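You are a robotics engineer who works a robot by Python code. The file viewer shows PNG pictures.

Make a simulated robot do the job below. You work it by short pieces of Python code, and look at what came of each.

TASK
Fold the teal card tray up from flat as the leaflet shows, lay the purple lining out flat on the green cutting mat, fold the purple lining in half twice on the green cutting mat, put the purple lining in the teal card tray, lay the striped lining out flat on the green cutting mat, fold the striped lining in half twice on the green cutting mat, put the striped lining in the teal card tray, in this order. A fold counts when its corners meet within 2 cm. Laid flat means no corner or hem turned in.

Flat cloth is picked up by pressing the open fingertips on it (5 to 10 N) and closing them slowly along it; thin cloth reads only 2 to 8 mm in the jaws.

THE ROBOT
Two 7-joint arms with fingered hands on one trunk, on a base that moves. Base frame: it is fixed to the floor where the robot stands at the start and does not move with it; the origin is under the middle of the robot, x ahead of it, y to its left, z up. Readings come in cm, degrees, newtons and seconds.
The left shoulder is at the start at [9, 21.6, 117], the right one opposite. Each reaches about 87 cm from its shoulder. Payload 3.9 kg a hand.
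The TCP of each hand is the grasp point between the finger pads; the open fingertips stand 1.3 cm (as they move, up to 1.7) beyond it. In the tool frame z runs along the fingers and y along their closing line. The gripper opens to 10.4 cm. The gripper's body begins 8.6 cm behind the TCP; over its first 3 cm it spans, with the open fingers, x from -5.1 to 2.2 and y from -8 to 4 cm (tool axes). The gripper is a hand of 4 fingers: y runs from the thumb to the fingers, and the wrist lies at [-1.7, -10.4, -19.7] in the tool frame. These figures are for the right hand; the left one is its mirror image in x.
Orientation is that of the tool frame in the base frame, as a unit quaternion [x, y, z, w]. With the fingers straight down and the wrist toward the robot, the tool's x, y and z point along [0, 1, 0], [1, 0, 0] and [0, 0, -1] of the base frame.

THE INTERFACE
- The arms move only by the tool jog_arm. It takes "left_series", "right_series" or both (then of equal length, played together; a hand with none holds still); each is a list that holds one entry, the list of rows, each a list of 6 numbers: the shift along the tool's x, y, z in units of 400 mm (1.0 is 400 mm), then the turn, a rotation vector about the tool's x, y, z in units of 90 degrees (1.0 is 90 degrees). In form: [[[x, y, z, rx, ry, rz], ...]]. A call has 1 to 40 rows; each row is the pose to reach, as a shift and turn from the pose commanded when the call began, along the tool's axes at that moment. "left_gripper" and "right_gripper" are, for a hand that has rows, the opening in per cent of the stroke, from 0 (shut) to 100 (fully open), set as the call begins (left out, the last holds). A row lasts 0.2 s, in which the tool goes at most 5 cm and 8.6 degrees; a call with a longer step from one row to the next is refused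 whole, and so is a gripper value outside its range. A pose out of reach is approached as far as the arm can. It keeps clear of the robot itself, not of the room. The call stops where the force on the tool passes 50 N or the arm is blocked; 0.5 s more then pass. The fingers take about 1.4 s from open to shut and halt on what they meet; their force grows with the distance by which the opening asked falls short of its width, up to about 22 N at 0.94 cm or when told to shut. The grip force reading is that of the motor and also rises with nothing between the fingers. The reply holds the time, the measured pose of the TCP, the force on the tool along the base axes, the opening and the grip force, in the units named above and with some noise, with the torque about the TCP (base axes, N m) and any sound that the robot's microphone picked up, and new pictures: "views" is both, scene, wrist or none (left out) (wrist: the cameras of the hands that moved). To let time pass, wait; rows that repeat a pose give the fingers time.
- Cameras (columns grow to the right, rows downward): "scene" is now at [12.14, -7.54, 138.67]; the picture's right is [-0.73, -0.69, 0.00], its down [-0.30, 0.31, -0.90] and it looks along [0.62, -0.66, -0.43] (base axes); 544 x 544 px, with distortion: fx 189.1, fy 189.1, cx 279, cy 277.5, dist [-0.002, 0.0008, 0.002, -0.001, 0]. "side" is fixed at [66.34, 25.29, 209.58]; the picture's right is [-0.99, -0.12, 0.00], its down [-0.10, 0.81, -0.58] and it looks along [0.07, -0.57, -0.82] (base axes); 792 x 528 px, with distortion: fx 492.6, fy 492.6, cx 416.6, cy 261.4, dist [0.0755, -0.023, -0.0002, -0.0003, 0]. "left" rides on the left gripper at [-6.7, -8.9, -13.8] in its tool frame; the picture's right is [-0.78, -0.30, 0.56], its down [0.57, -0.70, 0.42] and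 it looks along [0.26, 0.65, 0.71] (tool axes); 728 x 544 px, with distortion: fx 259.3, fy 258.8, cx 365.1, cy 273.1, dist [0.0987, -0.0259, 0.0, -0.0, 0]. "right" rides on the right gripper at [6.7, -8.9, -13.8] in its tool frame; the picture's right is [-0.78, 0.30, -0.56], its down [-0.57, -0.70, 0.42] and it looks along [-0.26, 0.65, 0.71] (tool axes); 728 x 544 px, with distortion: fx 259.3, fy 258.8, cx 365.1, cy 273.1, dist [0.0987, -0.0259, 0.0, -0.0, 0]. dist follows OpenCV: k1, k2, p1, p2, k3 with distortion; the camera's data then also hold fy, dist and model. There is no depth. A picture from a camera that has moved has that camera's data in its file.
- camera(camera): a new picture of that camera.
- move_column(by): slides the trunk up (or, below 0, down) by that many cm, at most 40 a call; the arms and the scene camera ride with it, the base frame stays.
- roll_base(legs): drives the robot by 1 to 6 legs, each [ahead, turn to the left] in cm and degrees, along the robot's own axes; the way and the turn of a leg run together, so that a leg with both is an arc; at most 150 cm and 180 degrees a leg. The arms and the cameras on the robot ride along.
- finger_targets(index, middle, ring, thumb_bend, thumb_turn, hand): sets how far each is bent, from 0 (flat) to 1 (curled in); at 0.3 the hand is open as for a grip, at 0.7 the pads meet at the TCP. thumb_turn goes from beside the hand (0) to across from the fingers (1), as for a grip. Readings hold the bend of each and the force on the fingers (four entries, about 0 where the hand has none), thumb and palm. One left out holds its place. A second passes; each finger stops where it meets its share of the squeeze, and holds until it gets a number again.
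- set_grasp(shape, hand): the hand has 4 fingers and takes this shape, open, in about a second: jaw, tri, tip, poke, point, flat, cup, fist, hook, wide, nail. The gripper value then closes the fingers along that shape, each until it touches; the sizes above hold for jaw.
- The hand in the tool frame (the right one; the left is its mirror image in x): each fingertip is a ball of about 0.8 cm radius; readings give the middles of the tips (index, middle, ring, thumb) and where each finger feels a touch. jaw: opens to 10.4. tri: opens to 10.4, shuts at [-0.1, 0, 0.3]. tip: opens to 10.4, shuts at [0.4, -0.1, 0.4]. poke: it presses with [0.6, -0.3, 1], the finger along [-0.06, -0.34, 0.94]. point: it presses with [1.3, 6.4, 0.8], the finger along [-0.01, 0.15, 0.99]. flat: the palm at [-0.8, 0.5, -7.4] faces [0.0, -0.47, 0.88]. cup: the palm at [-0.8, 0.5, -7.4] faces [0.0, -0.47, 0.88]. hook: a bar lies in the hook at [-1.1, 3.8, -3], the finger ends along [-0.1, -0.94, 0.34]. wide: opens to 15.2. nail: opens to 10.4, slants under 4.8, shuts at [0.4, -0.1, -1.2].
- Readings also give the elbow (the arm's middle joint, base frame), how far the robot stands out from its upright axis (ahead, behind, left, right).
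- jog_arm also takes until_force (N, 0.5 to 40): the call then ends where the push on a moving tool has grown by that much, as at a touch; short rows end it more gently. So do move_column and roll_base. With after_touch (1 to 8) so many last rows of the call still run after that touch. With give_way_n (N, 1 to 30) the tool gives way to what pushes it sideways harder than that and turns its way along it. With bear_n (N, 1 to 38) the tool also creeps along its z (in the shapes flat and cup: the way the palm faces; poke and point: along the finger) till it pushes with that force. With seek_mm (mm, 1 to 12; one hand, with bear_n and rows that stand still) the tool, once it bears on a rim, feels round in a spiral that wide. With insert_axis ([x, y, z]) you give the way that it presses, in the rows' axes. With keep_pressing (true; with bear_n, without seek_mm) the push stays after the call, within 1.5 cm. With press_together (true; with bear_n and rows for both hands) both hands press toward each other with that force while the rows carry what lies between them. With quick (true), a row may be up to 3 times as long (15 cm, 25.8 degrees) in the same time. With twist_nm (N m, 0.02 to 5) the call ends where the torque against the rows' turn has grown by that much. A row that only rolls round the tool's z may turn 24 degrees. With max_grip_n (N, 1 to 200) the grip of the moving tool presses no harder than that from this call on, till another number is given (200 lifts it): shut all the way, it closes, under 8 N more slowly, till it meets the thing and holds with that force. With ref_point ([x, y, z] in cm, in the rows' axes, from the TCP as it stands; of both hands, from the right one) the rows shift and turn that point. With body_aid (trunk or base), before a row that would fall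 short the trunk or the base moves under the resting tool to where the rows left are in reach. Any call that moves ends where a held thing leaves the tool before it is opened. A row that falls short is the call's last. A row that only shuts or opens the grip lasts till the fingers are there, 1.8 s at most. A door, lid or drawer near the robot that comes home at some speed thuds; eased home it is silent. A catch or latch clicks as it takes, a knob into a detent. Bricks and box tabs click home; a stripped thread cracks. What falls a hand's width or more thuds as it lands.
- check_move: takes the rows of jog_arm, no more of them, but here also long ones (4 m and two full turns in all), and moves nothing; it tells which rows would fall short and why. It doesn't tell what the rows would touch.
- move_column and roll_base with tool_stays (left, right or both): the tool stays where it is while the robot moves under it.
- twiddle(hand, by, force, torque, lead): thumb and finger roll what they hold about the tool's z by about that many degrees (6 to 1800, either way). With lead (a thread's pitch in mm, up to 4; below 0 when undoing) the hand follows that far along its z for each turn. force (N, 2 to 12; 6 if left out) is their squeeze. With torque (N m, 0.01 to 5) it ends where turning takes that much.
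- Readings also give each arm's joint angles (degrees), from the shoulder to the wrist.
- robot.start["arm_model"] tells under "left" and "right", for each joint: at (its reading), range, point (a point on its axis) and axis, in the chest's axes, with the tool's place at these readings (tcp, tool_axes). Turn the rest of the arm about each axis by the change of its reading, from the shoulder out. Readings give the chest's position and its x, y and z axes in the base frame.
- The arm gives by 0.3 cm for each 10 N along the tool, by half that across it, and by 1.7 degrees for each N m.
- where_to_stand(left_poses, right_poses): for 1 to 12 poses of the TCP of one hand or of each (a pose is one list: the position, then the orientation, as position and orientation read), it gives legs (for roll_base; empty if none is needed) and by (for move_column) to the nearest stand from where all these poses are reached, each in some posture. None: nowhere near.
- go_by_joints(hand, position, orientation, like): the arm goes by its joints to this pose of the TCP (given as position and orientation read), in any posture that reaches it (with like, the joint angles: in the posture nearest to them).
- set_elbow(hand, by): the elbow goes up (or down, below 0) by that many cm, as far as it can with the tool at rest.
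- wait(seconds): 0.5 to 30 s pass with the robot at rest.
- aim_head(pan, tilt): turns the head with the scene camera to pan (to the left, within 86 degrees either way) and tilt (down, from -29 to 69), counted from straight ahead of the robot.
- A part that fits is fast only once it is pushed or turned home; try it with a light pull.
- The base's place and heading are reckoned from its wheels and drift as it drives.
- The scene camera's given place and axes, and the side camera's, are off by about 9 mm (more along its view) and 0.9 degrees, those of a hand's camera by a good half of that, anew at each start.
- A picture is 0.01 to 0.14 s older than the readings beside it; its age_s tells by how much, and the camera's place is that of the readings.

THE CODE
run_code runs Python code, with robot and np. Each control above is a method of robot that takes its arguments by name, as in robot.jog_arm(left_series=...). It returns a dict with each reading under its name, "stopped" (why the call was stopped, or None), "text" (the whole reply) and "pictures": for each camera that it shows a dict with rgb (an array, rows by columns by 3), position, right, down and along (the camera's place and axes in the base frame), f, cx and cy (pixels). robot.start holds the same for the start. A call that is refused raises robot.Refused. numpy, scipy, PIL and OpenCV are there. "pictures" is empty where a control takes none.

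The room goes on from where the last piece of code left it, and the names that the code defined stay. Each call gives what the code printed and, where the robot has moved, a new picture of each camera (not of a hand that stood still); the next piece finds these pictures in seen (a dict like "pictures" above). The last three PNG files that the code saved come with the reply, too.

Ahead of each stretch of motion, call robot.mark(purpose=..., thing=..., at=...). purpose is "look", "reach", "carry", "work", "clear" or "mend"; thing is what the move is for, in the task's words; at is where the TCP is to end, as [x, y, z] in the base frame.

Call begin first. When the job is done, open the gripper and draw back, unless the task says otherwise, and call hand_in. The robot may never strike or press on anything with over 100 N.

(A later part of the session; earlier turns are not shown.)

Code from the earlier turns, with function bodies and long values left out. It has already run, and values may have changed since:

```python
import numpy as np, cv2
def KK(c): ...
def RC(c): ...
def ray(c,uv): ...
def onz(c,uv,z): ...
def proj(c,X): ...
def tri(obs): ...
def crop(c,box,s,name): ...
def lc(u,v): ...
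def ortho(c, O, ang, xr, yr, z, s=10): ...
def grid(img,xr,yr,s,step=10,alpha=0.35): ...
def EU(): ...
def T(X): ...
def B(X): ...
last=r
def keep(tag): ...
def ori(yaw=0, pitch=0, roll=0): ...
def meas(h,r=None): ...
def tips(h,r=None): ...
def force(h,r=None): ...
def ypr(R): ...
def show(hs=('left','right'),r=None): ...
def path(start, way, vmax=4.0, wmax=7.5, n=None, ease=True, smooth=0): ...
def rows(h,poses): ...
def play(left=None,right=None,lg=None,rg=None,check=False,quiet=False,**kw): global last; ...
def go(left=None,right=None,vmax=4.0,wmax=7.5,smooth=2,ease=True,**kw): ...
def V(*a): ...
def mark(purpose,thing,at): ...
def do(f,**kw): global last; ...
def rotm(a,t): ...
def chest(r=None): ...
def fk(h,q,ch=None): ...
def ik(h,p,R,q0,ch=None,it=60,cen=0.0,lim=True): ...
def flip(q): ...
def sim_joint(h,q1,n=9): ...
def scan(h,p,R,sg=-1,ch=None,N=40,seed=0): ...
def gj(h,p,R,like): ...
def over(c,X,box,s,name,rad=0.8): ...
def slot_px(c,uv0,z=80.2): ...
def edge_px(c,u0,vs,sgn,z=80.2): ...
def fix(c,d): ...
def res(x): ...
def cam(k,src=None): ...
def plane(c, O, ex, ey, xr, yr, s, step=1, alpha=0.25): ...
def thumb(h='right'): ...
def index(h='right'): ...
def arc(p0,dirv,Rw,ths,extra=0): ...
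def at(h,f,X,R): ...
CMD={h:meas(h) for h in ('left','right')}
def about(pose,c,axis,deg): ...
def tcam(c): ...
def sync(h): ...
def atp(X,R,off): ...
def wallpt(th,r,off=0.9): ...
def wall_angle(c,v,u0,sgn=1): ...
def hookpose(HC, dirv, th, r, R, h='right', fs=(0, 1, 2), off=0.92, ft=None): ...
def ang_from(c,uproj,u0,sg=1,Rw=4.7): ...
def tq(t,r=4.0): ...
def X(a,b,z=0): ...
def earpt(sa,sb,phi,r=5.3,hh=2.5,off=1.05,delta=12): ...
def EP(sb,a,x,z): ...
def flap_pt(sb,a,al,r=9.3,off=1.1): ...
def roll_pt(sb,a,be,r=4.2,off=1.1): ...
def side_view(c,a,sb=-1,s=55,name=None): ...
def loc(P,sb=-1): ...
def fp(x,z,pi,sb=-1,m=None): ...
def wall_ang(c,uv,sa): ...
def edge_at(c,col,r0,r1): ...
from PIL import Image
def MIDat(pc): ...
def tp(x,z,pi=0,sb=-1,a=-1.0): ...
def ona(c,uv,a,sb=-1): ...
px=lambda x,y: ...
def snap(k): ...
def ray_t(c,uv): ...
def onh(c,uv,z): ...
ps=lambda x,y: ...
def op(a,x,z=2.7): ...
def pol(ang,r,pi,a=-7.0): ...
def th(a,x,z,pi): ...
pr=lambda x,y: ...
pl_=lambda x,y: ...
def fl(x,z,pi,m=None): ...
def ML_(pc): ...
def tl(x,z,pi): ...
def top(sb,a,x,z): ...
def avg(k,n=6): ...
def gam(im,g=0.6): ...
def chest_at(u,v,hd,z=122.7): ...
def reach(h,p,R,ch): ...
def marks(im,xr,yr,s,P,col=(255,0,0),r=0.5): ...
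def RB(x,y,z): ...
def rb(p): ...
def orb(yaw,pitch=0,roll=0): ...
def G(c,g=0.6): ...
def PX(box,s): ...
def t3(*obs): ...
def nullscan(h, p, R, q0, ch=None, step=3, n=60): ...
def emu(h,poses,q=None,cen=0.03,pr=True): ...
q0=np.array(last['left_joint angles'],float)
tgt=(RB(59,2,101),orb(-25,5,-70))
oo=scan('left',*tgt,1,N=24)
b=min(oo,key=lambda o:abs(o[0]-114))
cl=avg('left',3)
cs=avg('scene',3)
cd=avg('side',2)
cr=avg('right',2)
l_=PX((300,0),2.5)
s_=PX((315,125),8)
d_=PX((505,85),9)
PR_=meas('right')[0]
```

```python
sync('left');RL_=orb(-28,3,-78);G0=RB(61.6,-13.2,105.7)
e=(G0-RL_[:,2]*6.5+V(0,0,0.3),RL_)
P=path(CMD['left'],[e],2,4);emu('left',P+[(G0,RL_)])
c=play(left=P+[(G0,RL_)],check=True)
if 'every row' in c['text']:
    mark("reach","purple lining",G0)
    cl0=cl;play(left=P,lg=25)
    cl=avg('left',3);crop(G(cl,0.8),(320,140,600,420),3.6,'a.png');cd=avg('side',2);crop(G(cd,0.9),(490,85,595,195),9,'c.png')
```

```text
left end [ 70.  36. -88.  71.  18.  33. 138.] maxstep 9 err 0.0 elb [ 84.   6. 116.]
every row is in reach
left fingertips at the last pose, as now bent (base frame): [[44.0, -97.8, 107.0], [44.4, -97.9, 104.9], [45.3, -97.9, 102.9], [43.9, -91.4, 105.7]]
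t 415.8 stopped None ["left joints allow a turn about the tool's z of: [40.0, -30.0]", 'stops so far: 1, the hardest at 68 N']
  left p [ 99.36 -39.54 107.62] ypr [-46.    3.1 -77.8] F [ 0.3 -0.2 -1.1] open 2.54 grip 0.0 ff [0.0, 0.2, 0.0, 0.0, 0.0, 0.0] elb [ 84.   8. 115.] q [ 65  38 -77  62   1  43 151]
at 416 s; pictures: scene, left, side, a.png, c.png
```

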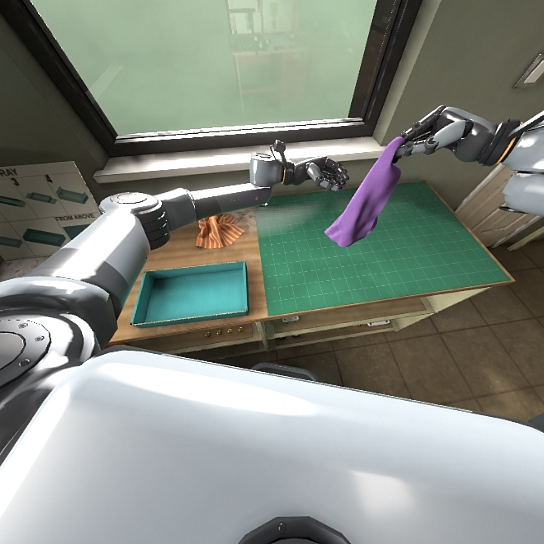

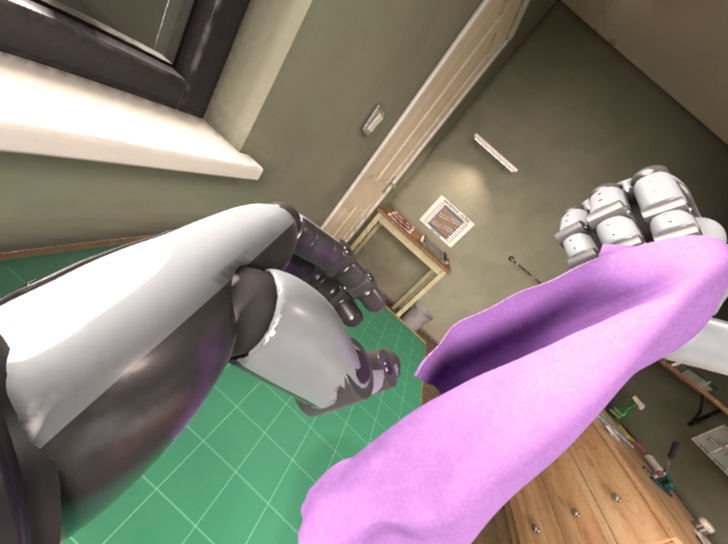

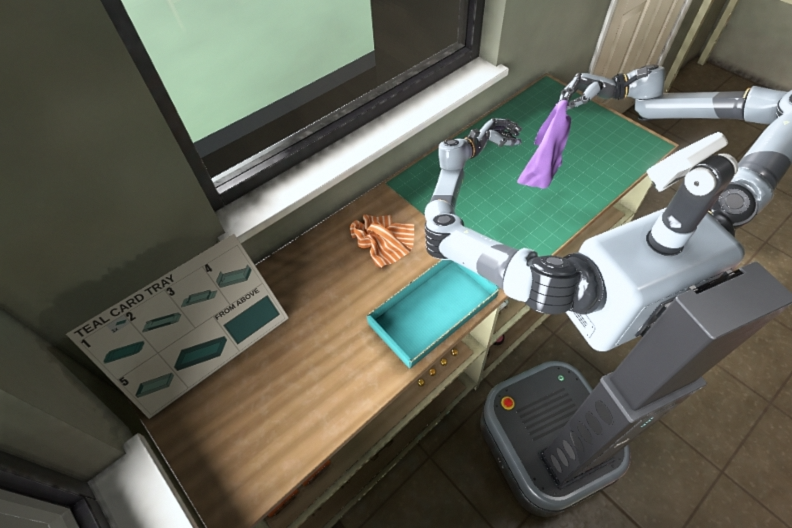

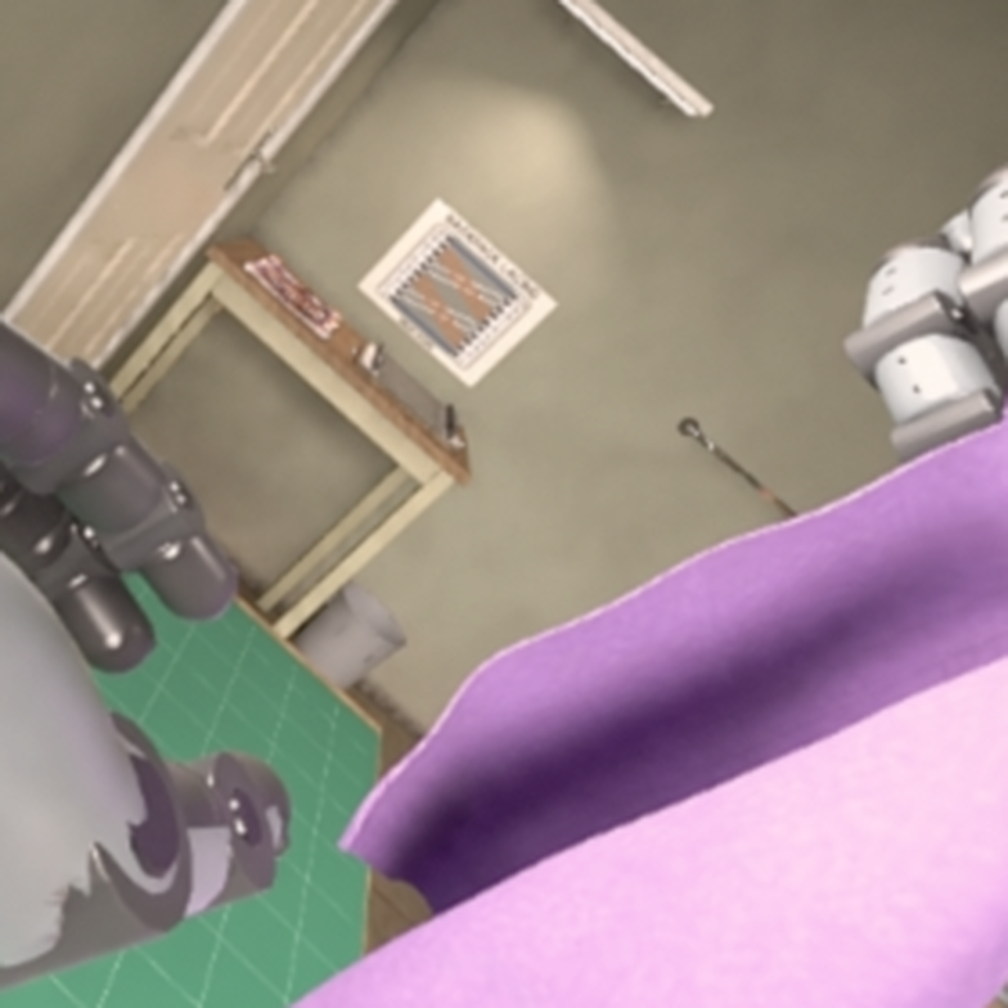

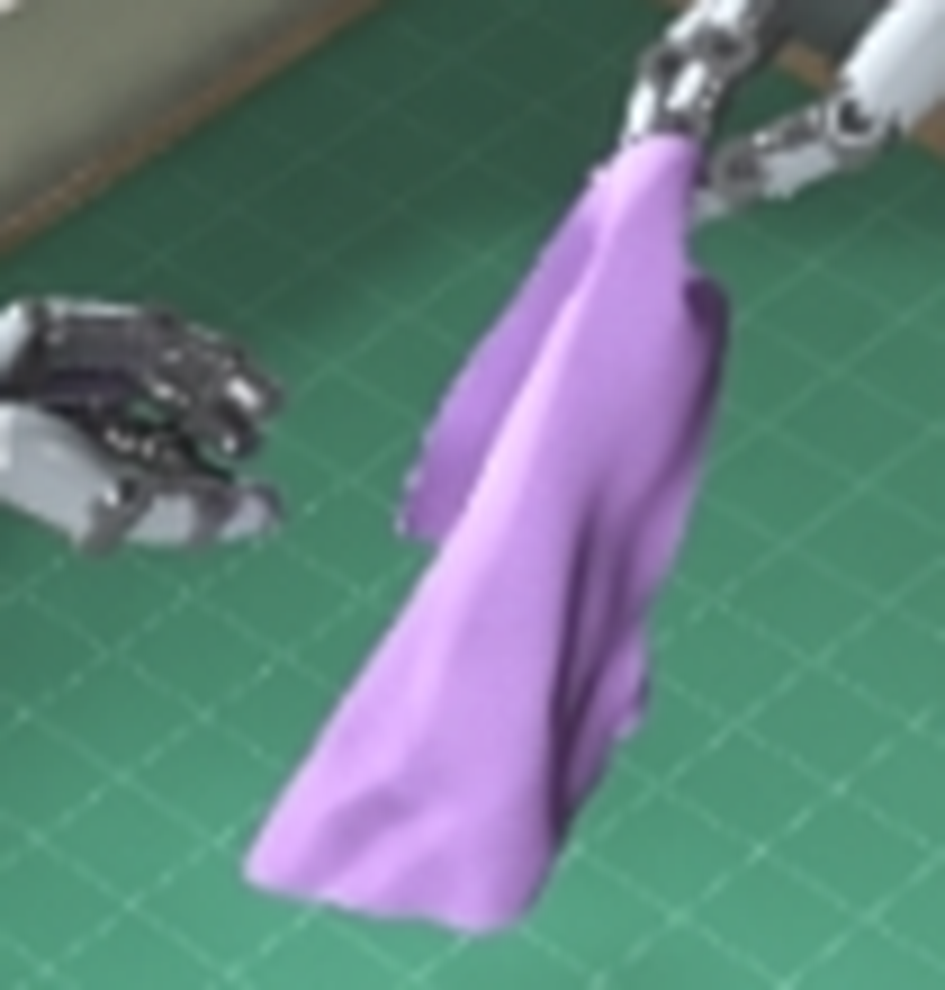

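```python
a_=PX((320,140),3.6);b_=PX((380,190),5)
for k,o in {'G':[(cl,a_(340,846)),(cl0,b_(411,325))],'Gs':[(cl,a_(340,846)),(cd,PX((490,85),9)(402,530))],'kink':[(cl,a_(488,660)),(cl0,b_(550,95))],'H':[(cl,(302,515)),(cl0,b_(50,815))]}.items():
    q,e=t3(*o);print(k,rb(q).round(2),e)
print(rb(T(cl['position'])),rb(T(cl0['position'])),rb(tips('left')).round(1))
# side-camera bias at the fingertips
for h in ('left','right'):
    print(((proj(cd,B(tips(h)))-V(490,85)+.5)*9).round())
```

```text
G [ 60.72 -12.8  105.1 ] [0.07, 0.07]
Gs [ 61.19 -12.12 106.47] [0.92, 0.92]
kink [ 61.74 -13.59 110.01] [0.17, 0.17]
H [58.81 -7.76 93.8 ] [0.05, 0.05]
[ 62.68   6.5  115.81] [ 55.56  14.95 110.33] [[ 65.9  -9.  108.5]
 [ 66.4  -8.7 106.5]
 [ 66.8  -8.  104.7]
 [ 62.5  -6.9 107.4]]
[[252. 452.]
 [227. 492.]
 [194. 531.]
 [245. 557.]]
[[633. 242.]
 [638. 276.]
 [628. 293.]
 [649. 266.]]
at 416 s; pictures: none, as the robot has not moved
```

```python
G1=RB(60.5,-14.1,106.3)-RL_[:,2]*0.3
P=path(CMD['left'],[(G1-RL_[:,2]*3.2,RL_),(G1,RL_)],1.5,4,smooth=1)
mark("reach","purple lining",G1)
play(left=P)
cl=snap('left');crop(G(cl,0.8),(300,220,500,420),5,'a.png');cd=snap('side');crop(G(cd,0.9),(490,85,595,195),9,'c.png')
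```

```text
t 417.4 stopped None ["left joints allow a turn about the tool's z of: [50.0, -40.0]", 'stops so far: 1, the hardest at 68 N']
  left p [ 93.77 -44.3  106.53] ypr [-46.    3.1 -77.8] F [-0.8  0.1  0. ] open 2.54 grip 0.1 ff [0.0, 0.0, 0.0, 0.0, 0.0, 0.0] elb [ 83.   6. 114.] q [ 63  35 -76  70  -1  32 150]
at 419 s; pictures: scene, left, side, a.png, c.png
```

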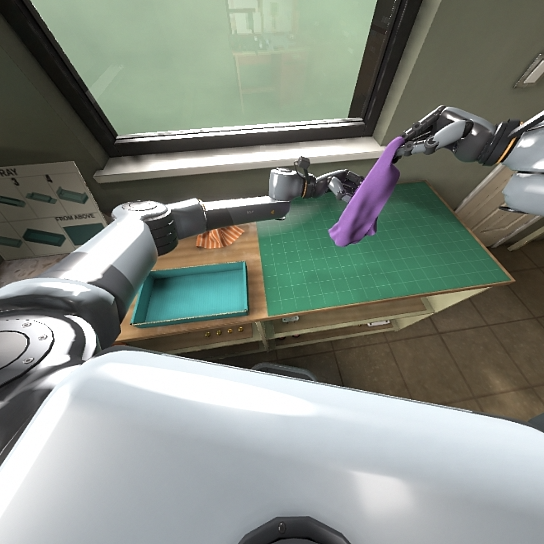

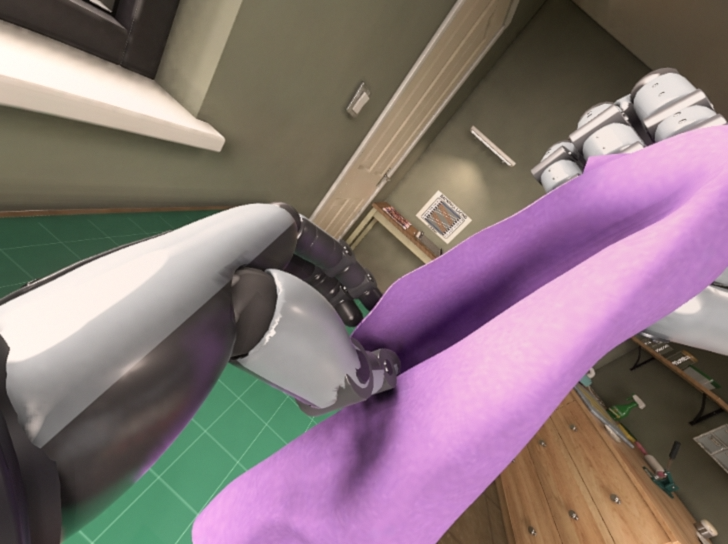

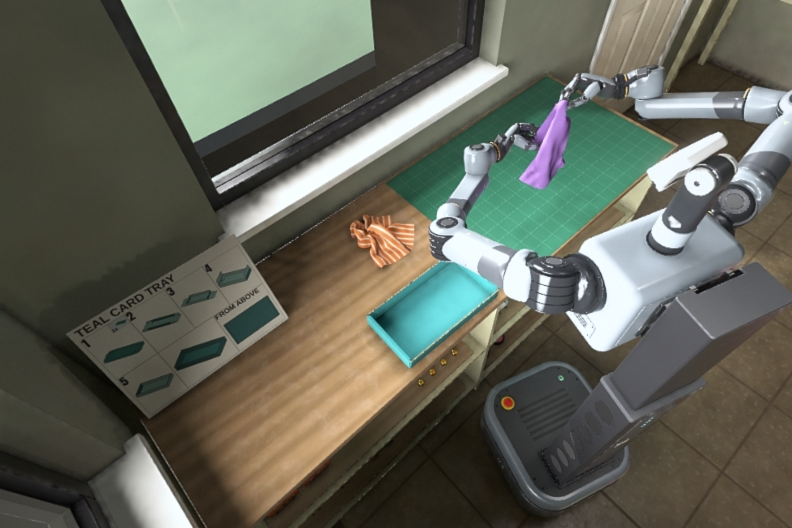

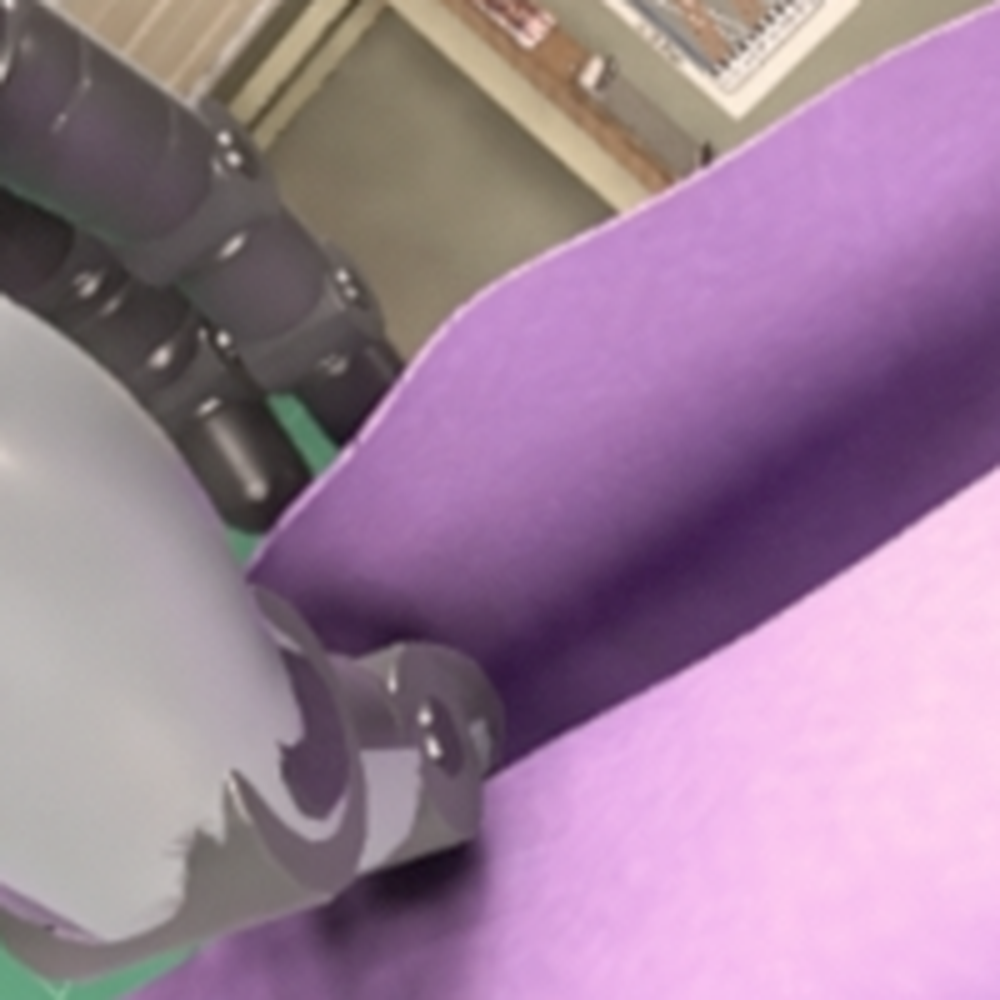

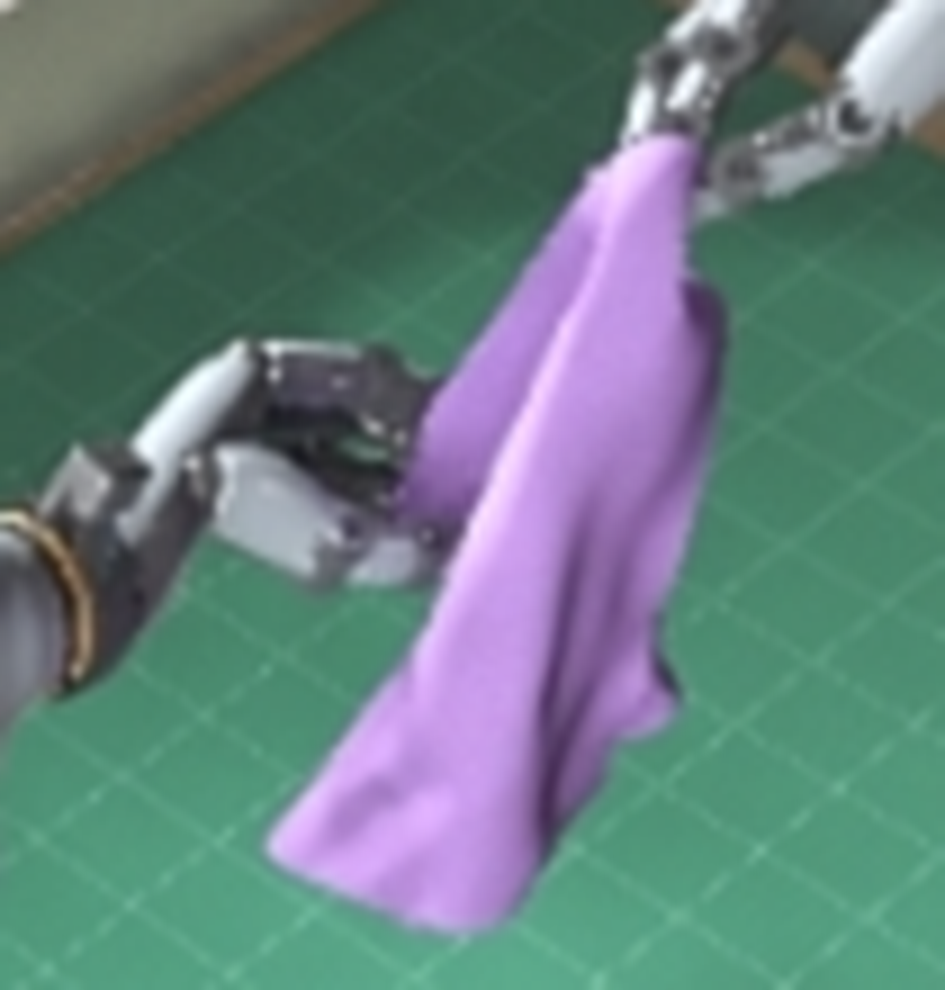

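```python
import inspect
cl=snap('left');cs=snap('scene');cd=snap('side');cr=snap('right')
Image.fromarray(np.hstack([G(cl,0.7)['rgb'] if isinstance(G(cl,0.7),dict) else G(cl,0.7), G(cr,0.7)['rgb'] if isinstance(G(cr,0.7),dict) else G(cr,0.7)])).save('a.png')
Image.fromarray(cs['rgb']).resize((1088,1088),Image.LANCZOS).save('b.png')
Image.fromarray(cd['rgb']).resize((1584,1056),Image.LANCZOS).save('c.png')
show()
print(rb(meas('left')[0]),rb(meas('right')[0]))
```

```text
t 417.4 stopped None ["left joints allow a turn about the tool's z of: [50.0, -40.0]", 'stops so far: 1, the hardest at 68 N']
  left p [ 93.77 -44.3  106.53] ypr [-46.    3.1 -77.8] F [-0.8  0.1  0. ] open 2.54 grip 0.1 ff [0.0, 0.0, 0.0, 0.0, 0.0, 0.0] elb [ 83.   6. 114.] q [ 63  35 -76  70  -1  32 150]
  right p [ 89.98 -44.22 121.  ] ypr [-3.2  9.9 65.1] F [ 0.2 -1.  -0.4] open 0.0 grip 22.5 ff [0.1, 0.0, 0.1, 0.0, 0.0, 0.1] elb [ 43. -63. 134.] q [ 106   92 -121  109   27   36  132]
[ 60.68 -13.85 106.53] [ 57.05 -14.95 121.  ]
at 420 s; pictures: a.png, b.png, c.png
```

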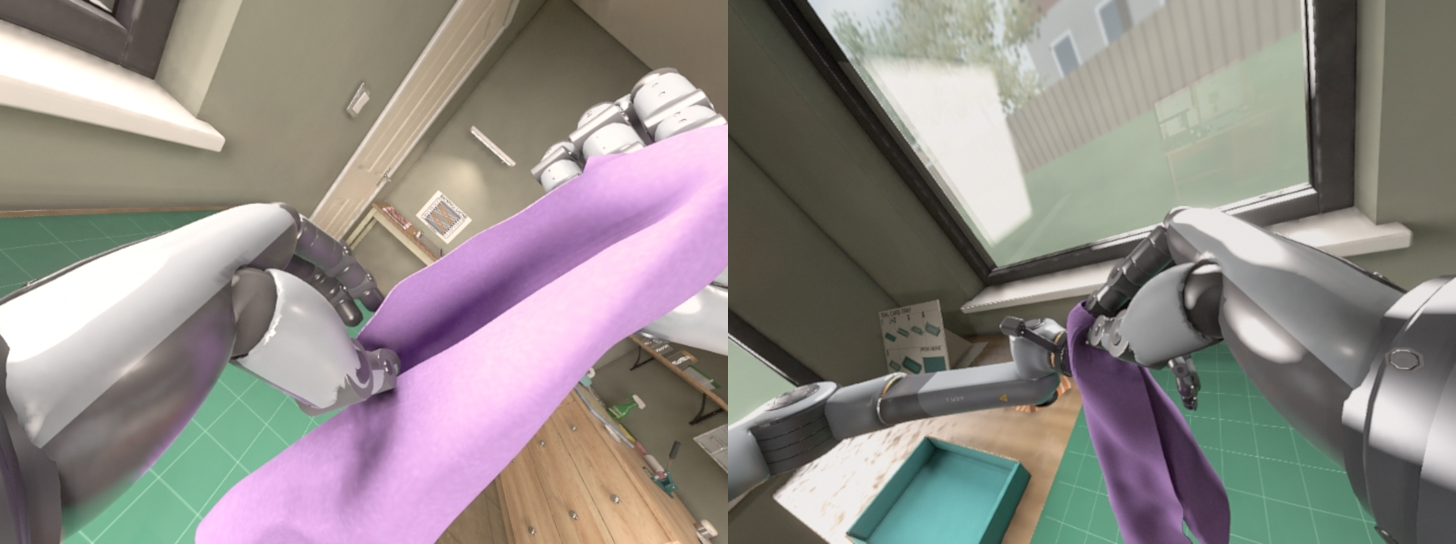

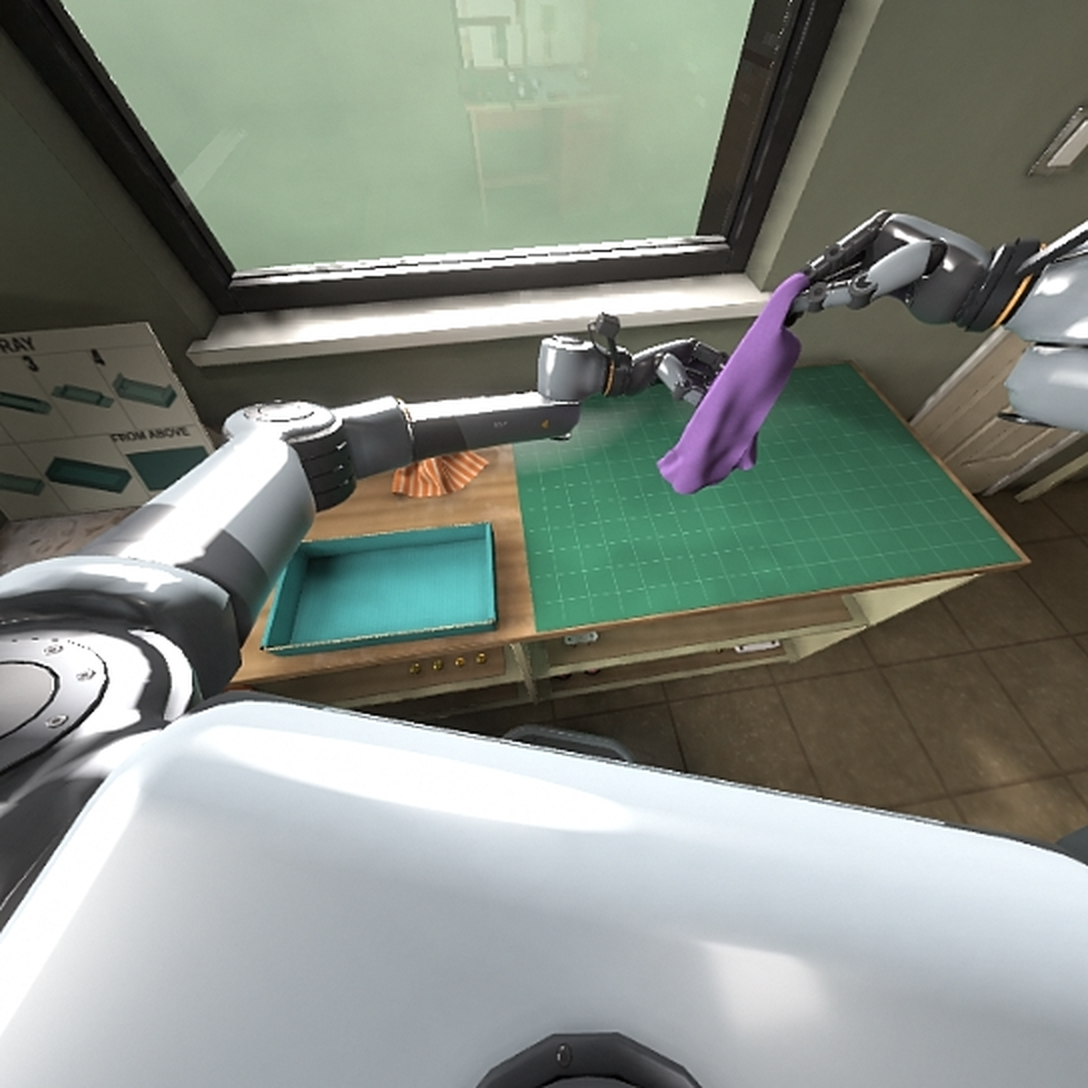

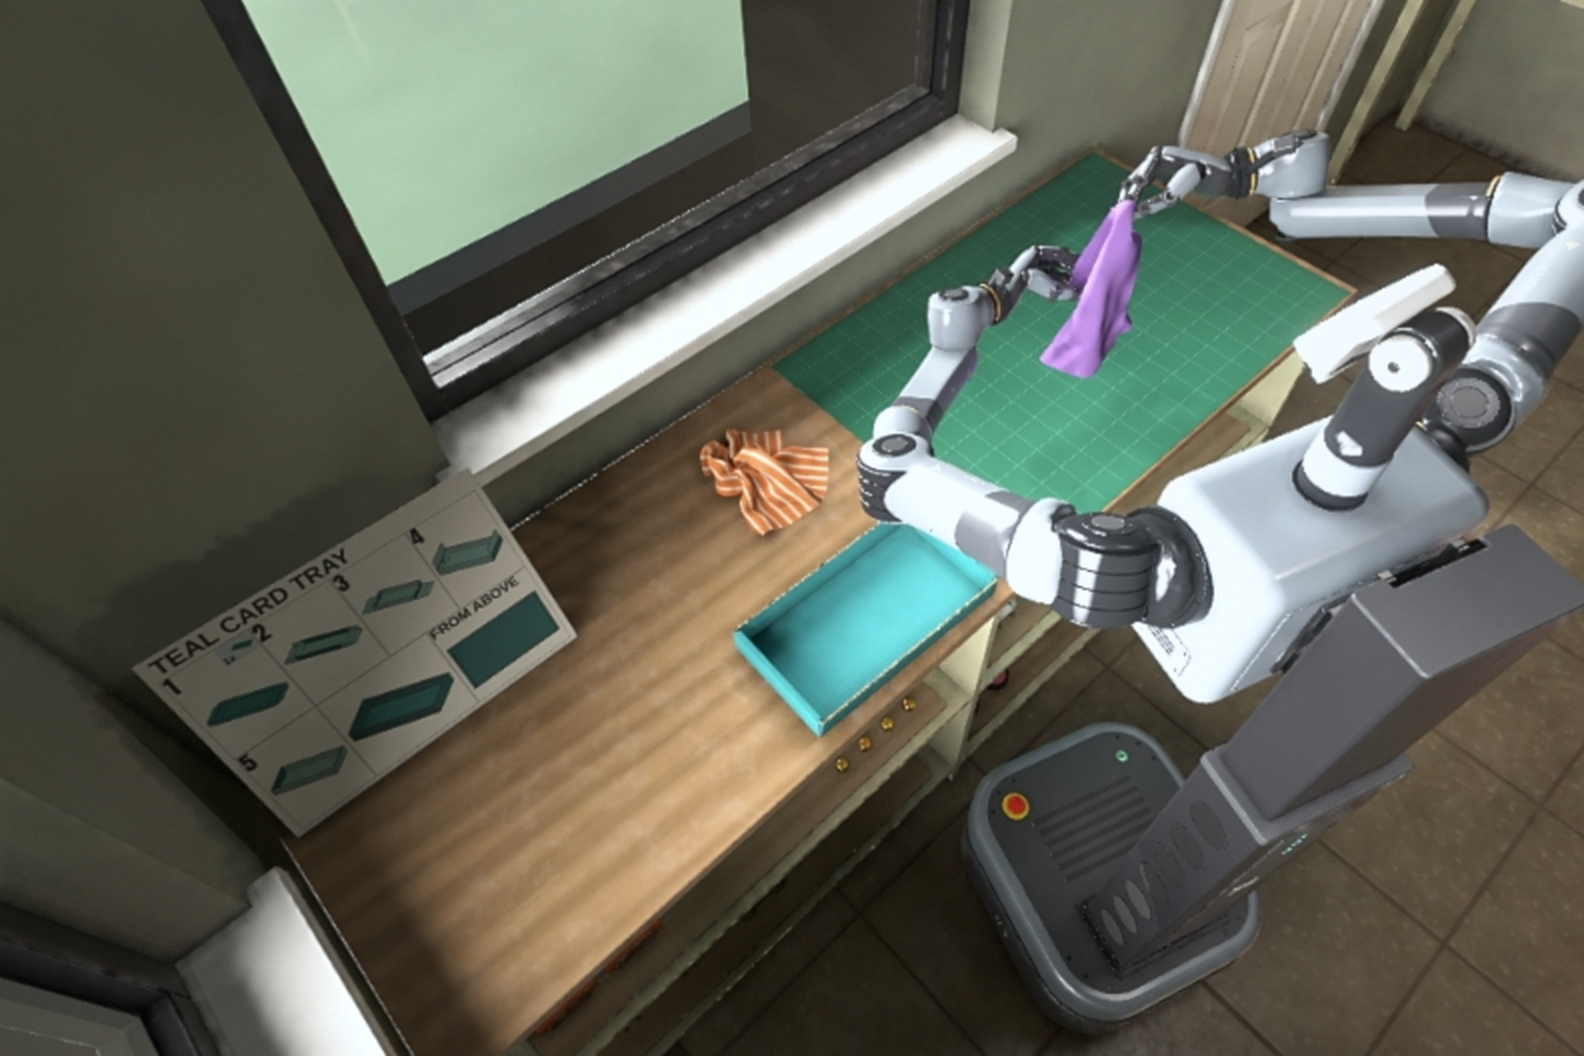

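```python
mark('reach','purple lining',CMD['left'][0])
play(left=[CMD['left']]*5,lg=0)
cl=snap('left')
crop(cl,(220,200,560,480),3,'a.png')
print(tips('left'))
```

```text
t 422.0 stopped stopped in row 5 (left hand): the force on the tool passed its limit at 71 N (the readings are from after the stop); the commanded pose is now the measured one ["left joints allow a turn about the tool's z of: [50.0, -40.0]", 'stops so far: 2, the hardest at 71 N', 'stopped in row 5 (left hand): the force on the tool passed its limit at 71 N (the readings are from after the stop); the commanded pose is now the measured one']
  left p [ 94.12 -44.54 106.72] ypr [-45.9   3.  -77.8] F [ 2.1 -1.2 -1.9] open 0.0 grip 21.5 ff [0.0, 0.0, 0.0, 0.0, 0.0, 0.0] elb [ 83.   6. 114.] q [ 64  34 -77  69  -1  32 150]
[[ 93.95 -45.1  107.33]
 [ 94.34 -44.99 105.57]
 [ 94.72 -44.21 103.87]
 [ 93.61 -44.4  106.45]]
at 423 s; hardest force stop 71 N; pictures: scene, left, side, a.png
```

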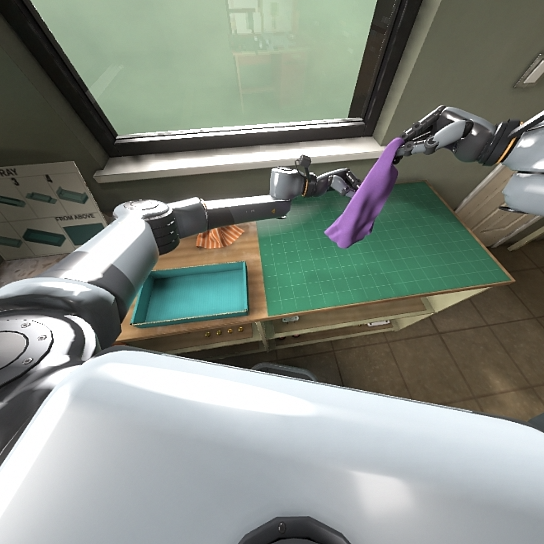

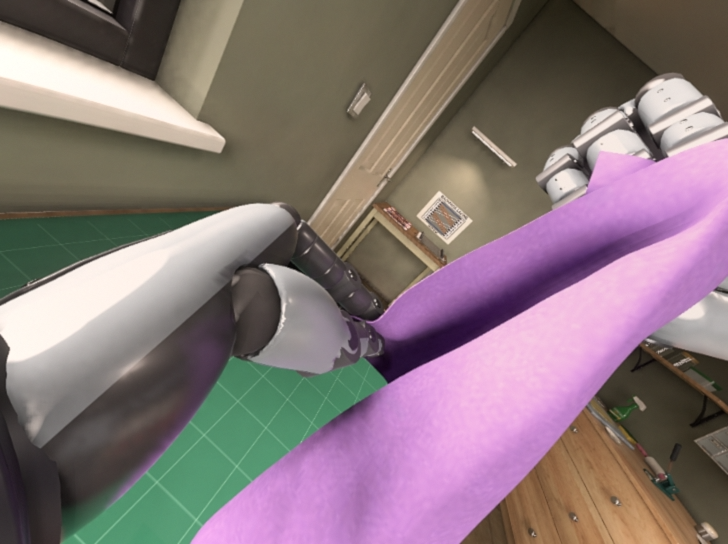

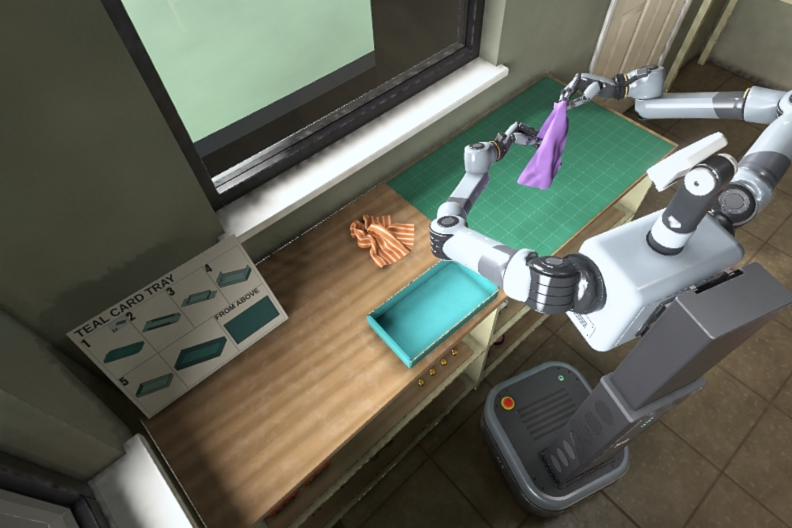

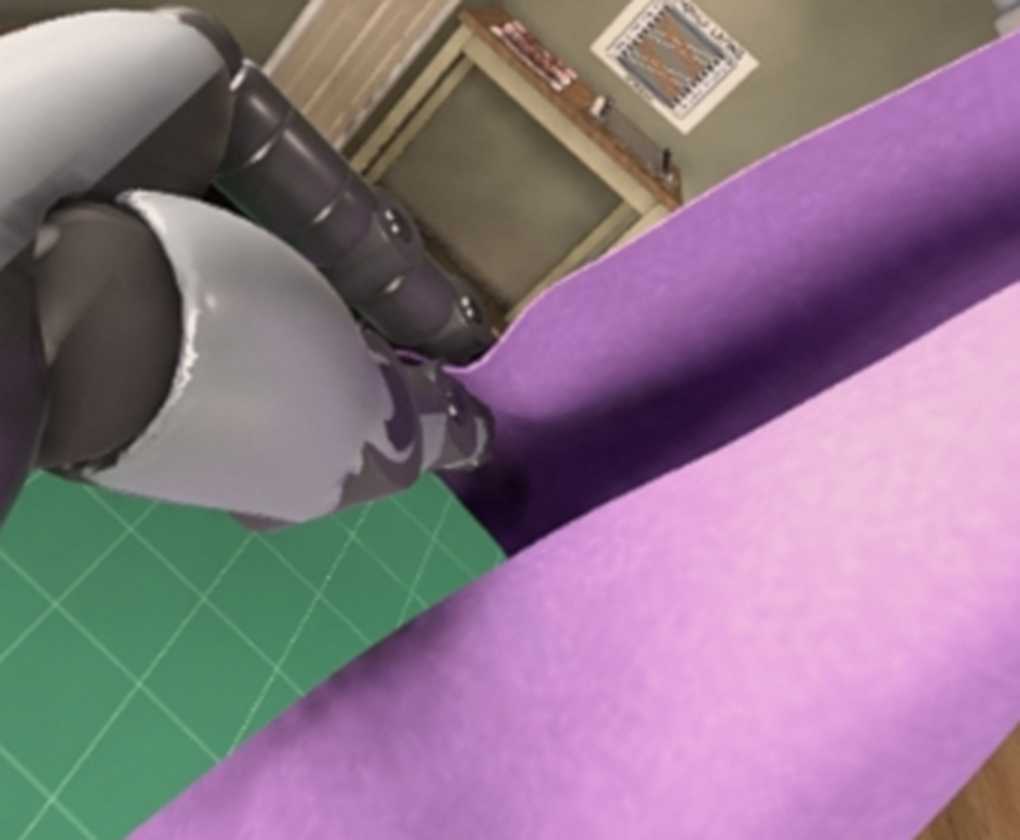

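```python
print(last['text'])
cl=avg('left',3);cr=avg('right',3);cs=avg('scene',3);cd=avg('side',3)
crop(cl,(480,40,728,260),4,'a.png')
crop(cr,(260,220,560,544),3,'b.png')
crop(cd,(480,50,640,210),6,'c.png')
show()
print(tips('right'))
```

```text
time_s: 422.0
left_position: [43.39, -94.66, 106.72]
left_orientation: [0.778, 0.011, -0.627, 0.042]
left_contact_force: [0.8, -2.3, -1.9]
left_mean force: [-0.05, -0.31, 0.19]
left_wrist_torque: [0.0, -0.02, -0.01]
left_opening: 0.0
left_grip_force: 21.5
left_shape: jaw
left_bend: [0.7, 0.71, 0.72, 0.7, 1.0]
left_finger forces: [0.0, 0.0, 0.0, 0.0, 0.0, 0.0]
left_fingertips: [[-0.69, 0.31, 0.38], [1.11, 0.41, 0.4], [2.93, 0.03, -0.04], [0.18, -0.47, 0.32]]
left_joint angles: [63.7, 34.4, -76.6, 69.4, -0.6, 32.0, 150.1]
left_elbow: [67.62, -49.07, 113.86]
right_position: [40.41, -91.76, 121.01]
right_orientation: [0.752, 0.376, 0.521, -0.146]
right_contact_force: [-0.1, 0.0, -0.5]
right_mean force: [0.13, -0.03, -0.37]
right_wrist_torque: [0.02, 0.02, 0.01]
right_opening: 0.0
right_grip_force: 22.5
right_shape: jaw
right_bend: [0.71, 0.72, 0.72, 0.7, 1.0]
right_finger forces: [0.0, 0.0, 0.1, 0.0, 0.0, 0.0]
right_fingertips: [[0.69, 0.08, 0.32], [-1.13, -0.24, 0.26], [-2.88, 0.0, -0.01], [-0.32, -0.52, 0.15]]
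right_joint angles: [105.9, 92.2, -121.3, 108.7, 26.8, 36.2, 132.2]
right_elbow: [-7.45, -76.09, 134.21]
left joints allow a turn about the tool's z of: [50.0, -40.0]
trunk travel left (down, up): [-67.7, 26.3]
robot x, y, heading: [23.08, -35.33, -58.2]
stands out: [69.0, 23.5, 38.0, 55.0]
chest position: [23.15, -35.39, 122.36]
chest axes: [[0.5211, -0.8535, 0.0], [0.8535, 0.5211, 0.0004], [-0.0003, -0.0002, 1.0]]
head pan, tilt: [10.0, 60.1]
stops so far: 2, the hardest at 71 N
stopped in row 5 (left hand): the force on the tool passed its limit at 71 N (the readings are from after the stop); the commanded pose is now the measured one
t 422.0 stopped stopped in row 5 (left hand): the force on the tool passed its limit at 71 N (the readings are from after the stop); the commanded pose is now the measured one ["left joints allow a turn about the tool's z of: [50.0, -40.0]", 'stops so far: 2, the hardest at 71 N', 'stopped in row 5 (left hand): the force on the tool passed its limit at 71 N (the readings are from after the stop); the commanded pose is now the measured one']
  left p [ 94.12 -44.54 106.72] ypr [-45.9   3.  -77.8] F [ 2.1 -1.2 -1.9] open 0.0 grip 21.5 ff [0.0, 0.0, 0.0, 0.0, 0.0, 0.0] elb [ 83.   6. 114.] q [ 64  34 -77  69  -1  32 150]
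  right p [ 89.98 -44.24 121.01] ypr [-3.2  9.9 65.1] F [-0.1 -0.1 -0.5] open 0.0 grip 22.5 ff [0.0, 0.0, 0.1, 0.0, 0.0, 0.0] elb [ 43. -63. 134.] q [ 106   92 -121  109   27   36  132]
[[ 90.   -43.66 121.51]
 [ 89.92 -44.48 119.85]
 [ 90.36 -45.48 118.44]
 [ 89.53 -44.21 120.57]]
at 431 s; pictures: a.png, b.png, c.png
```

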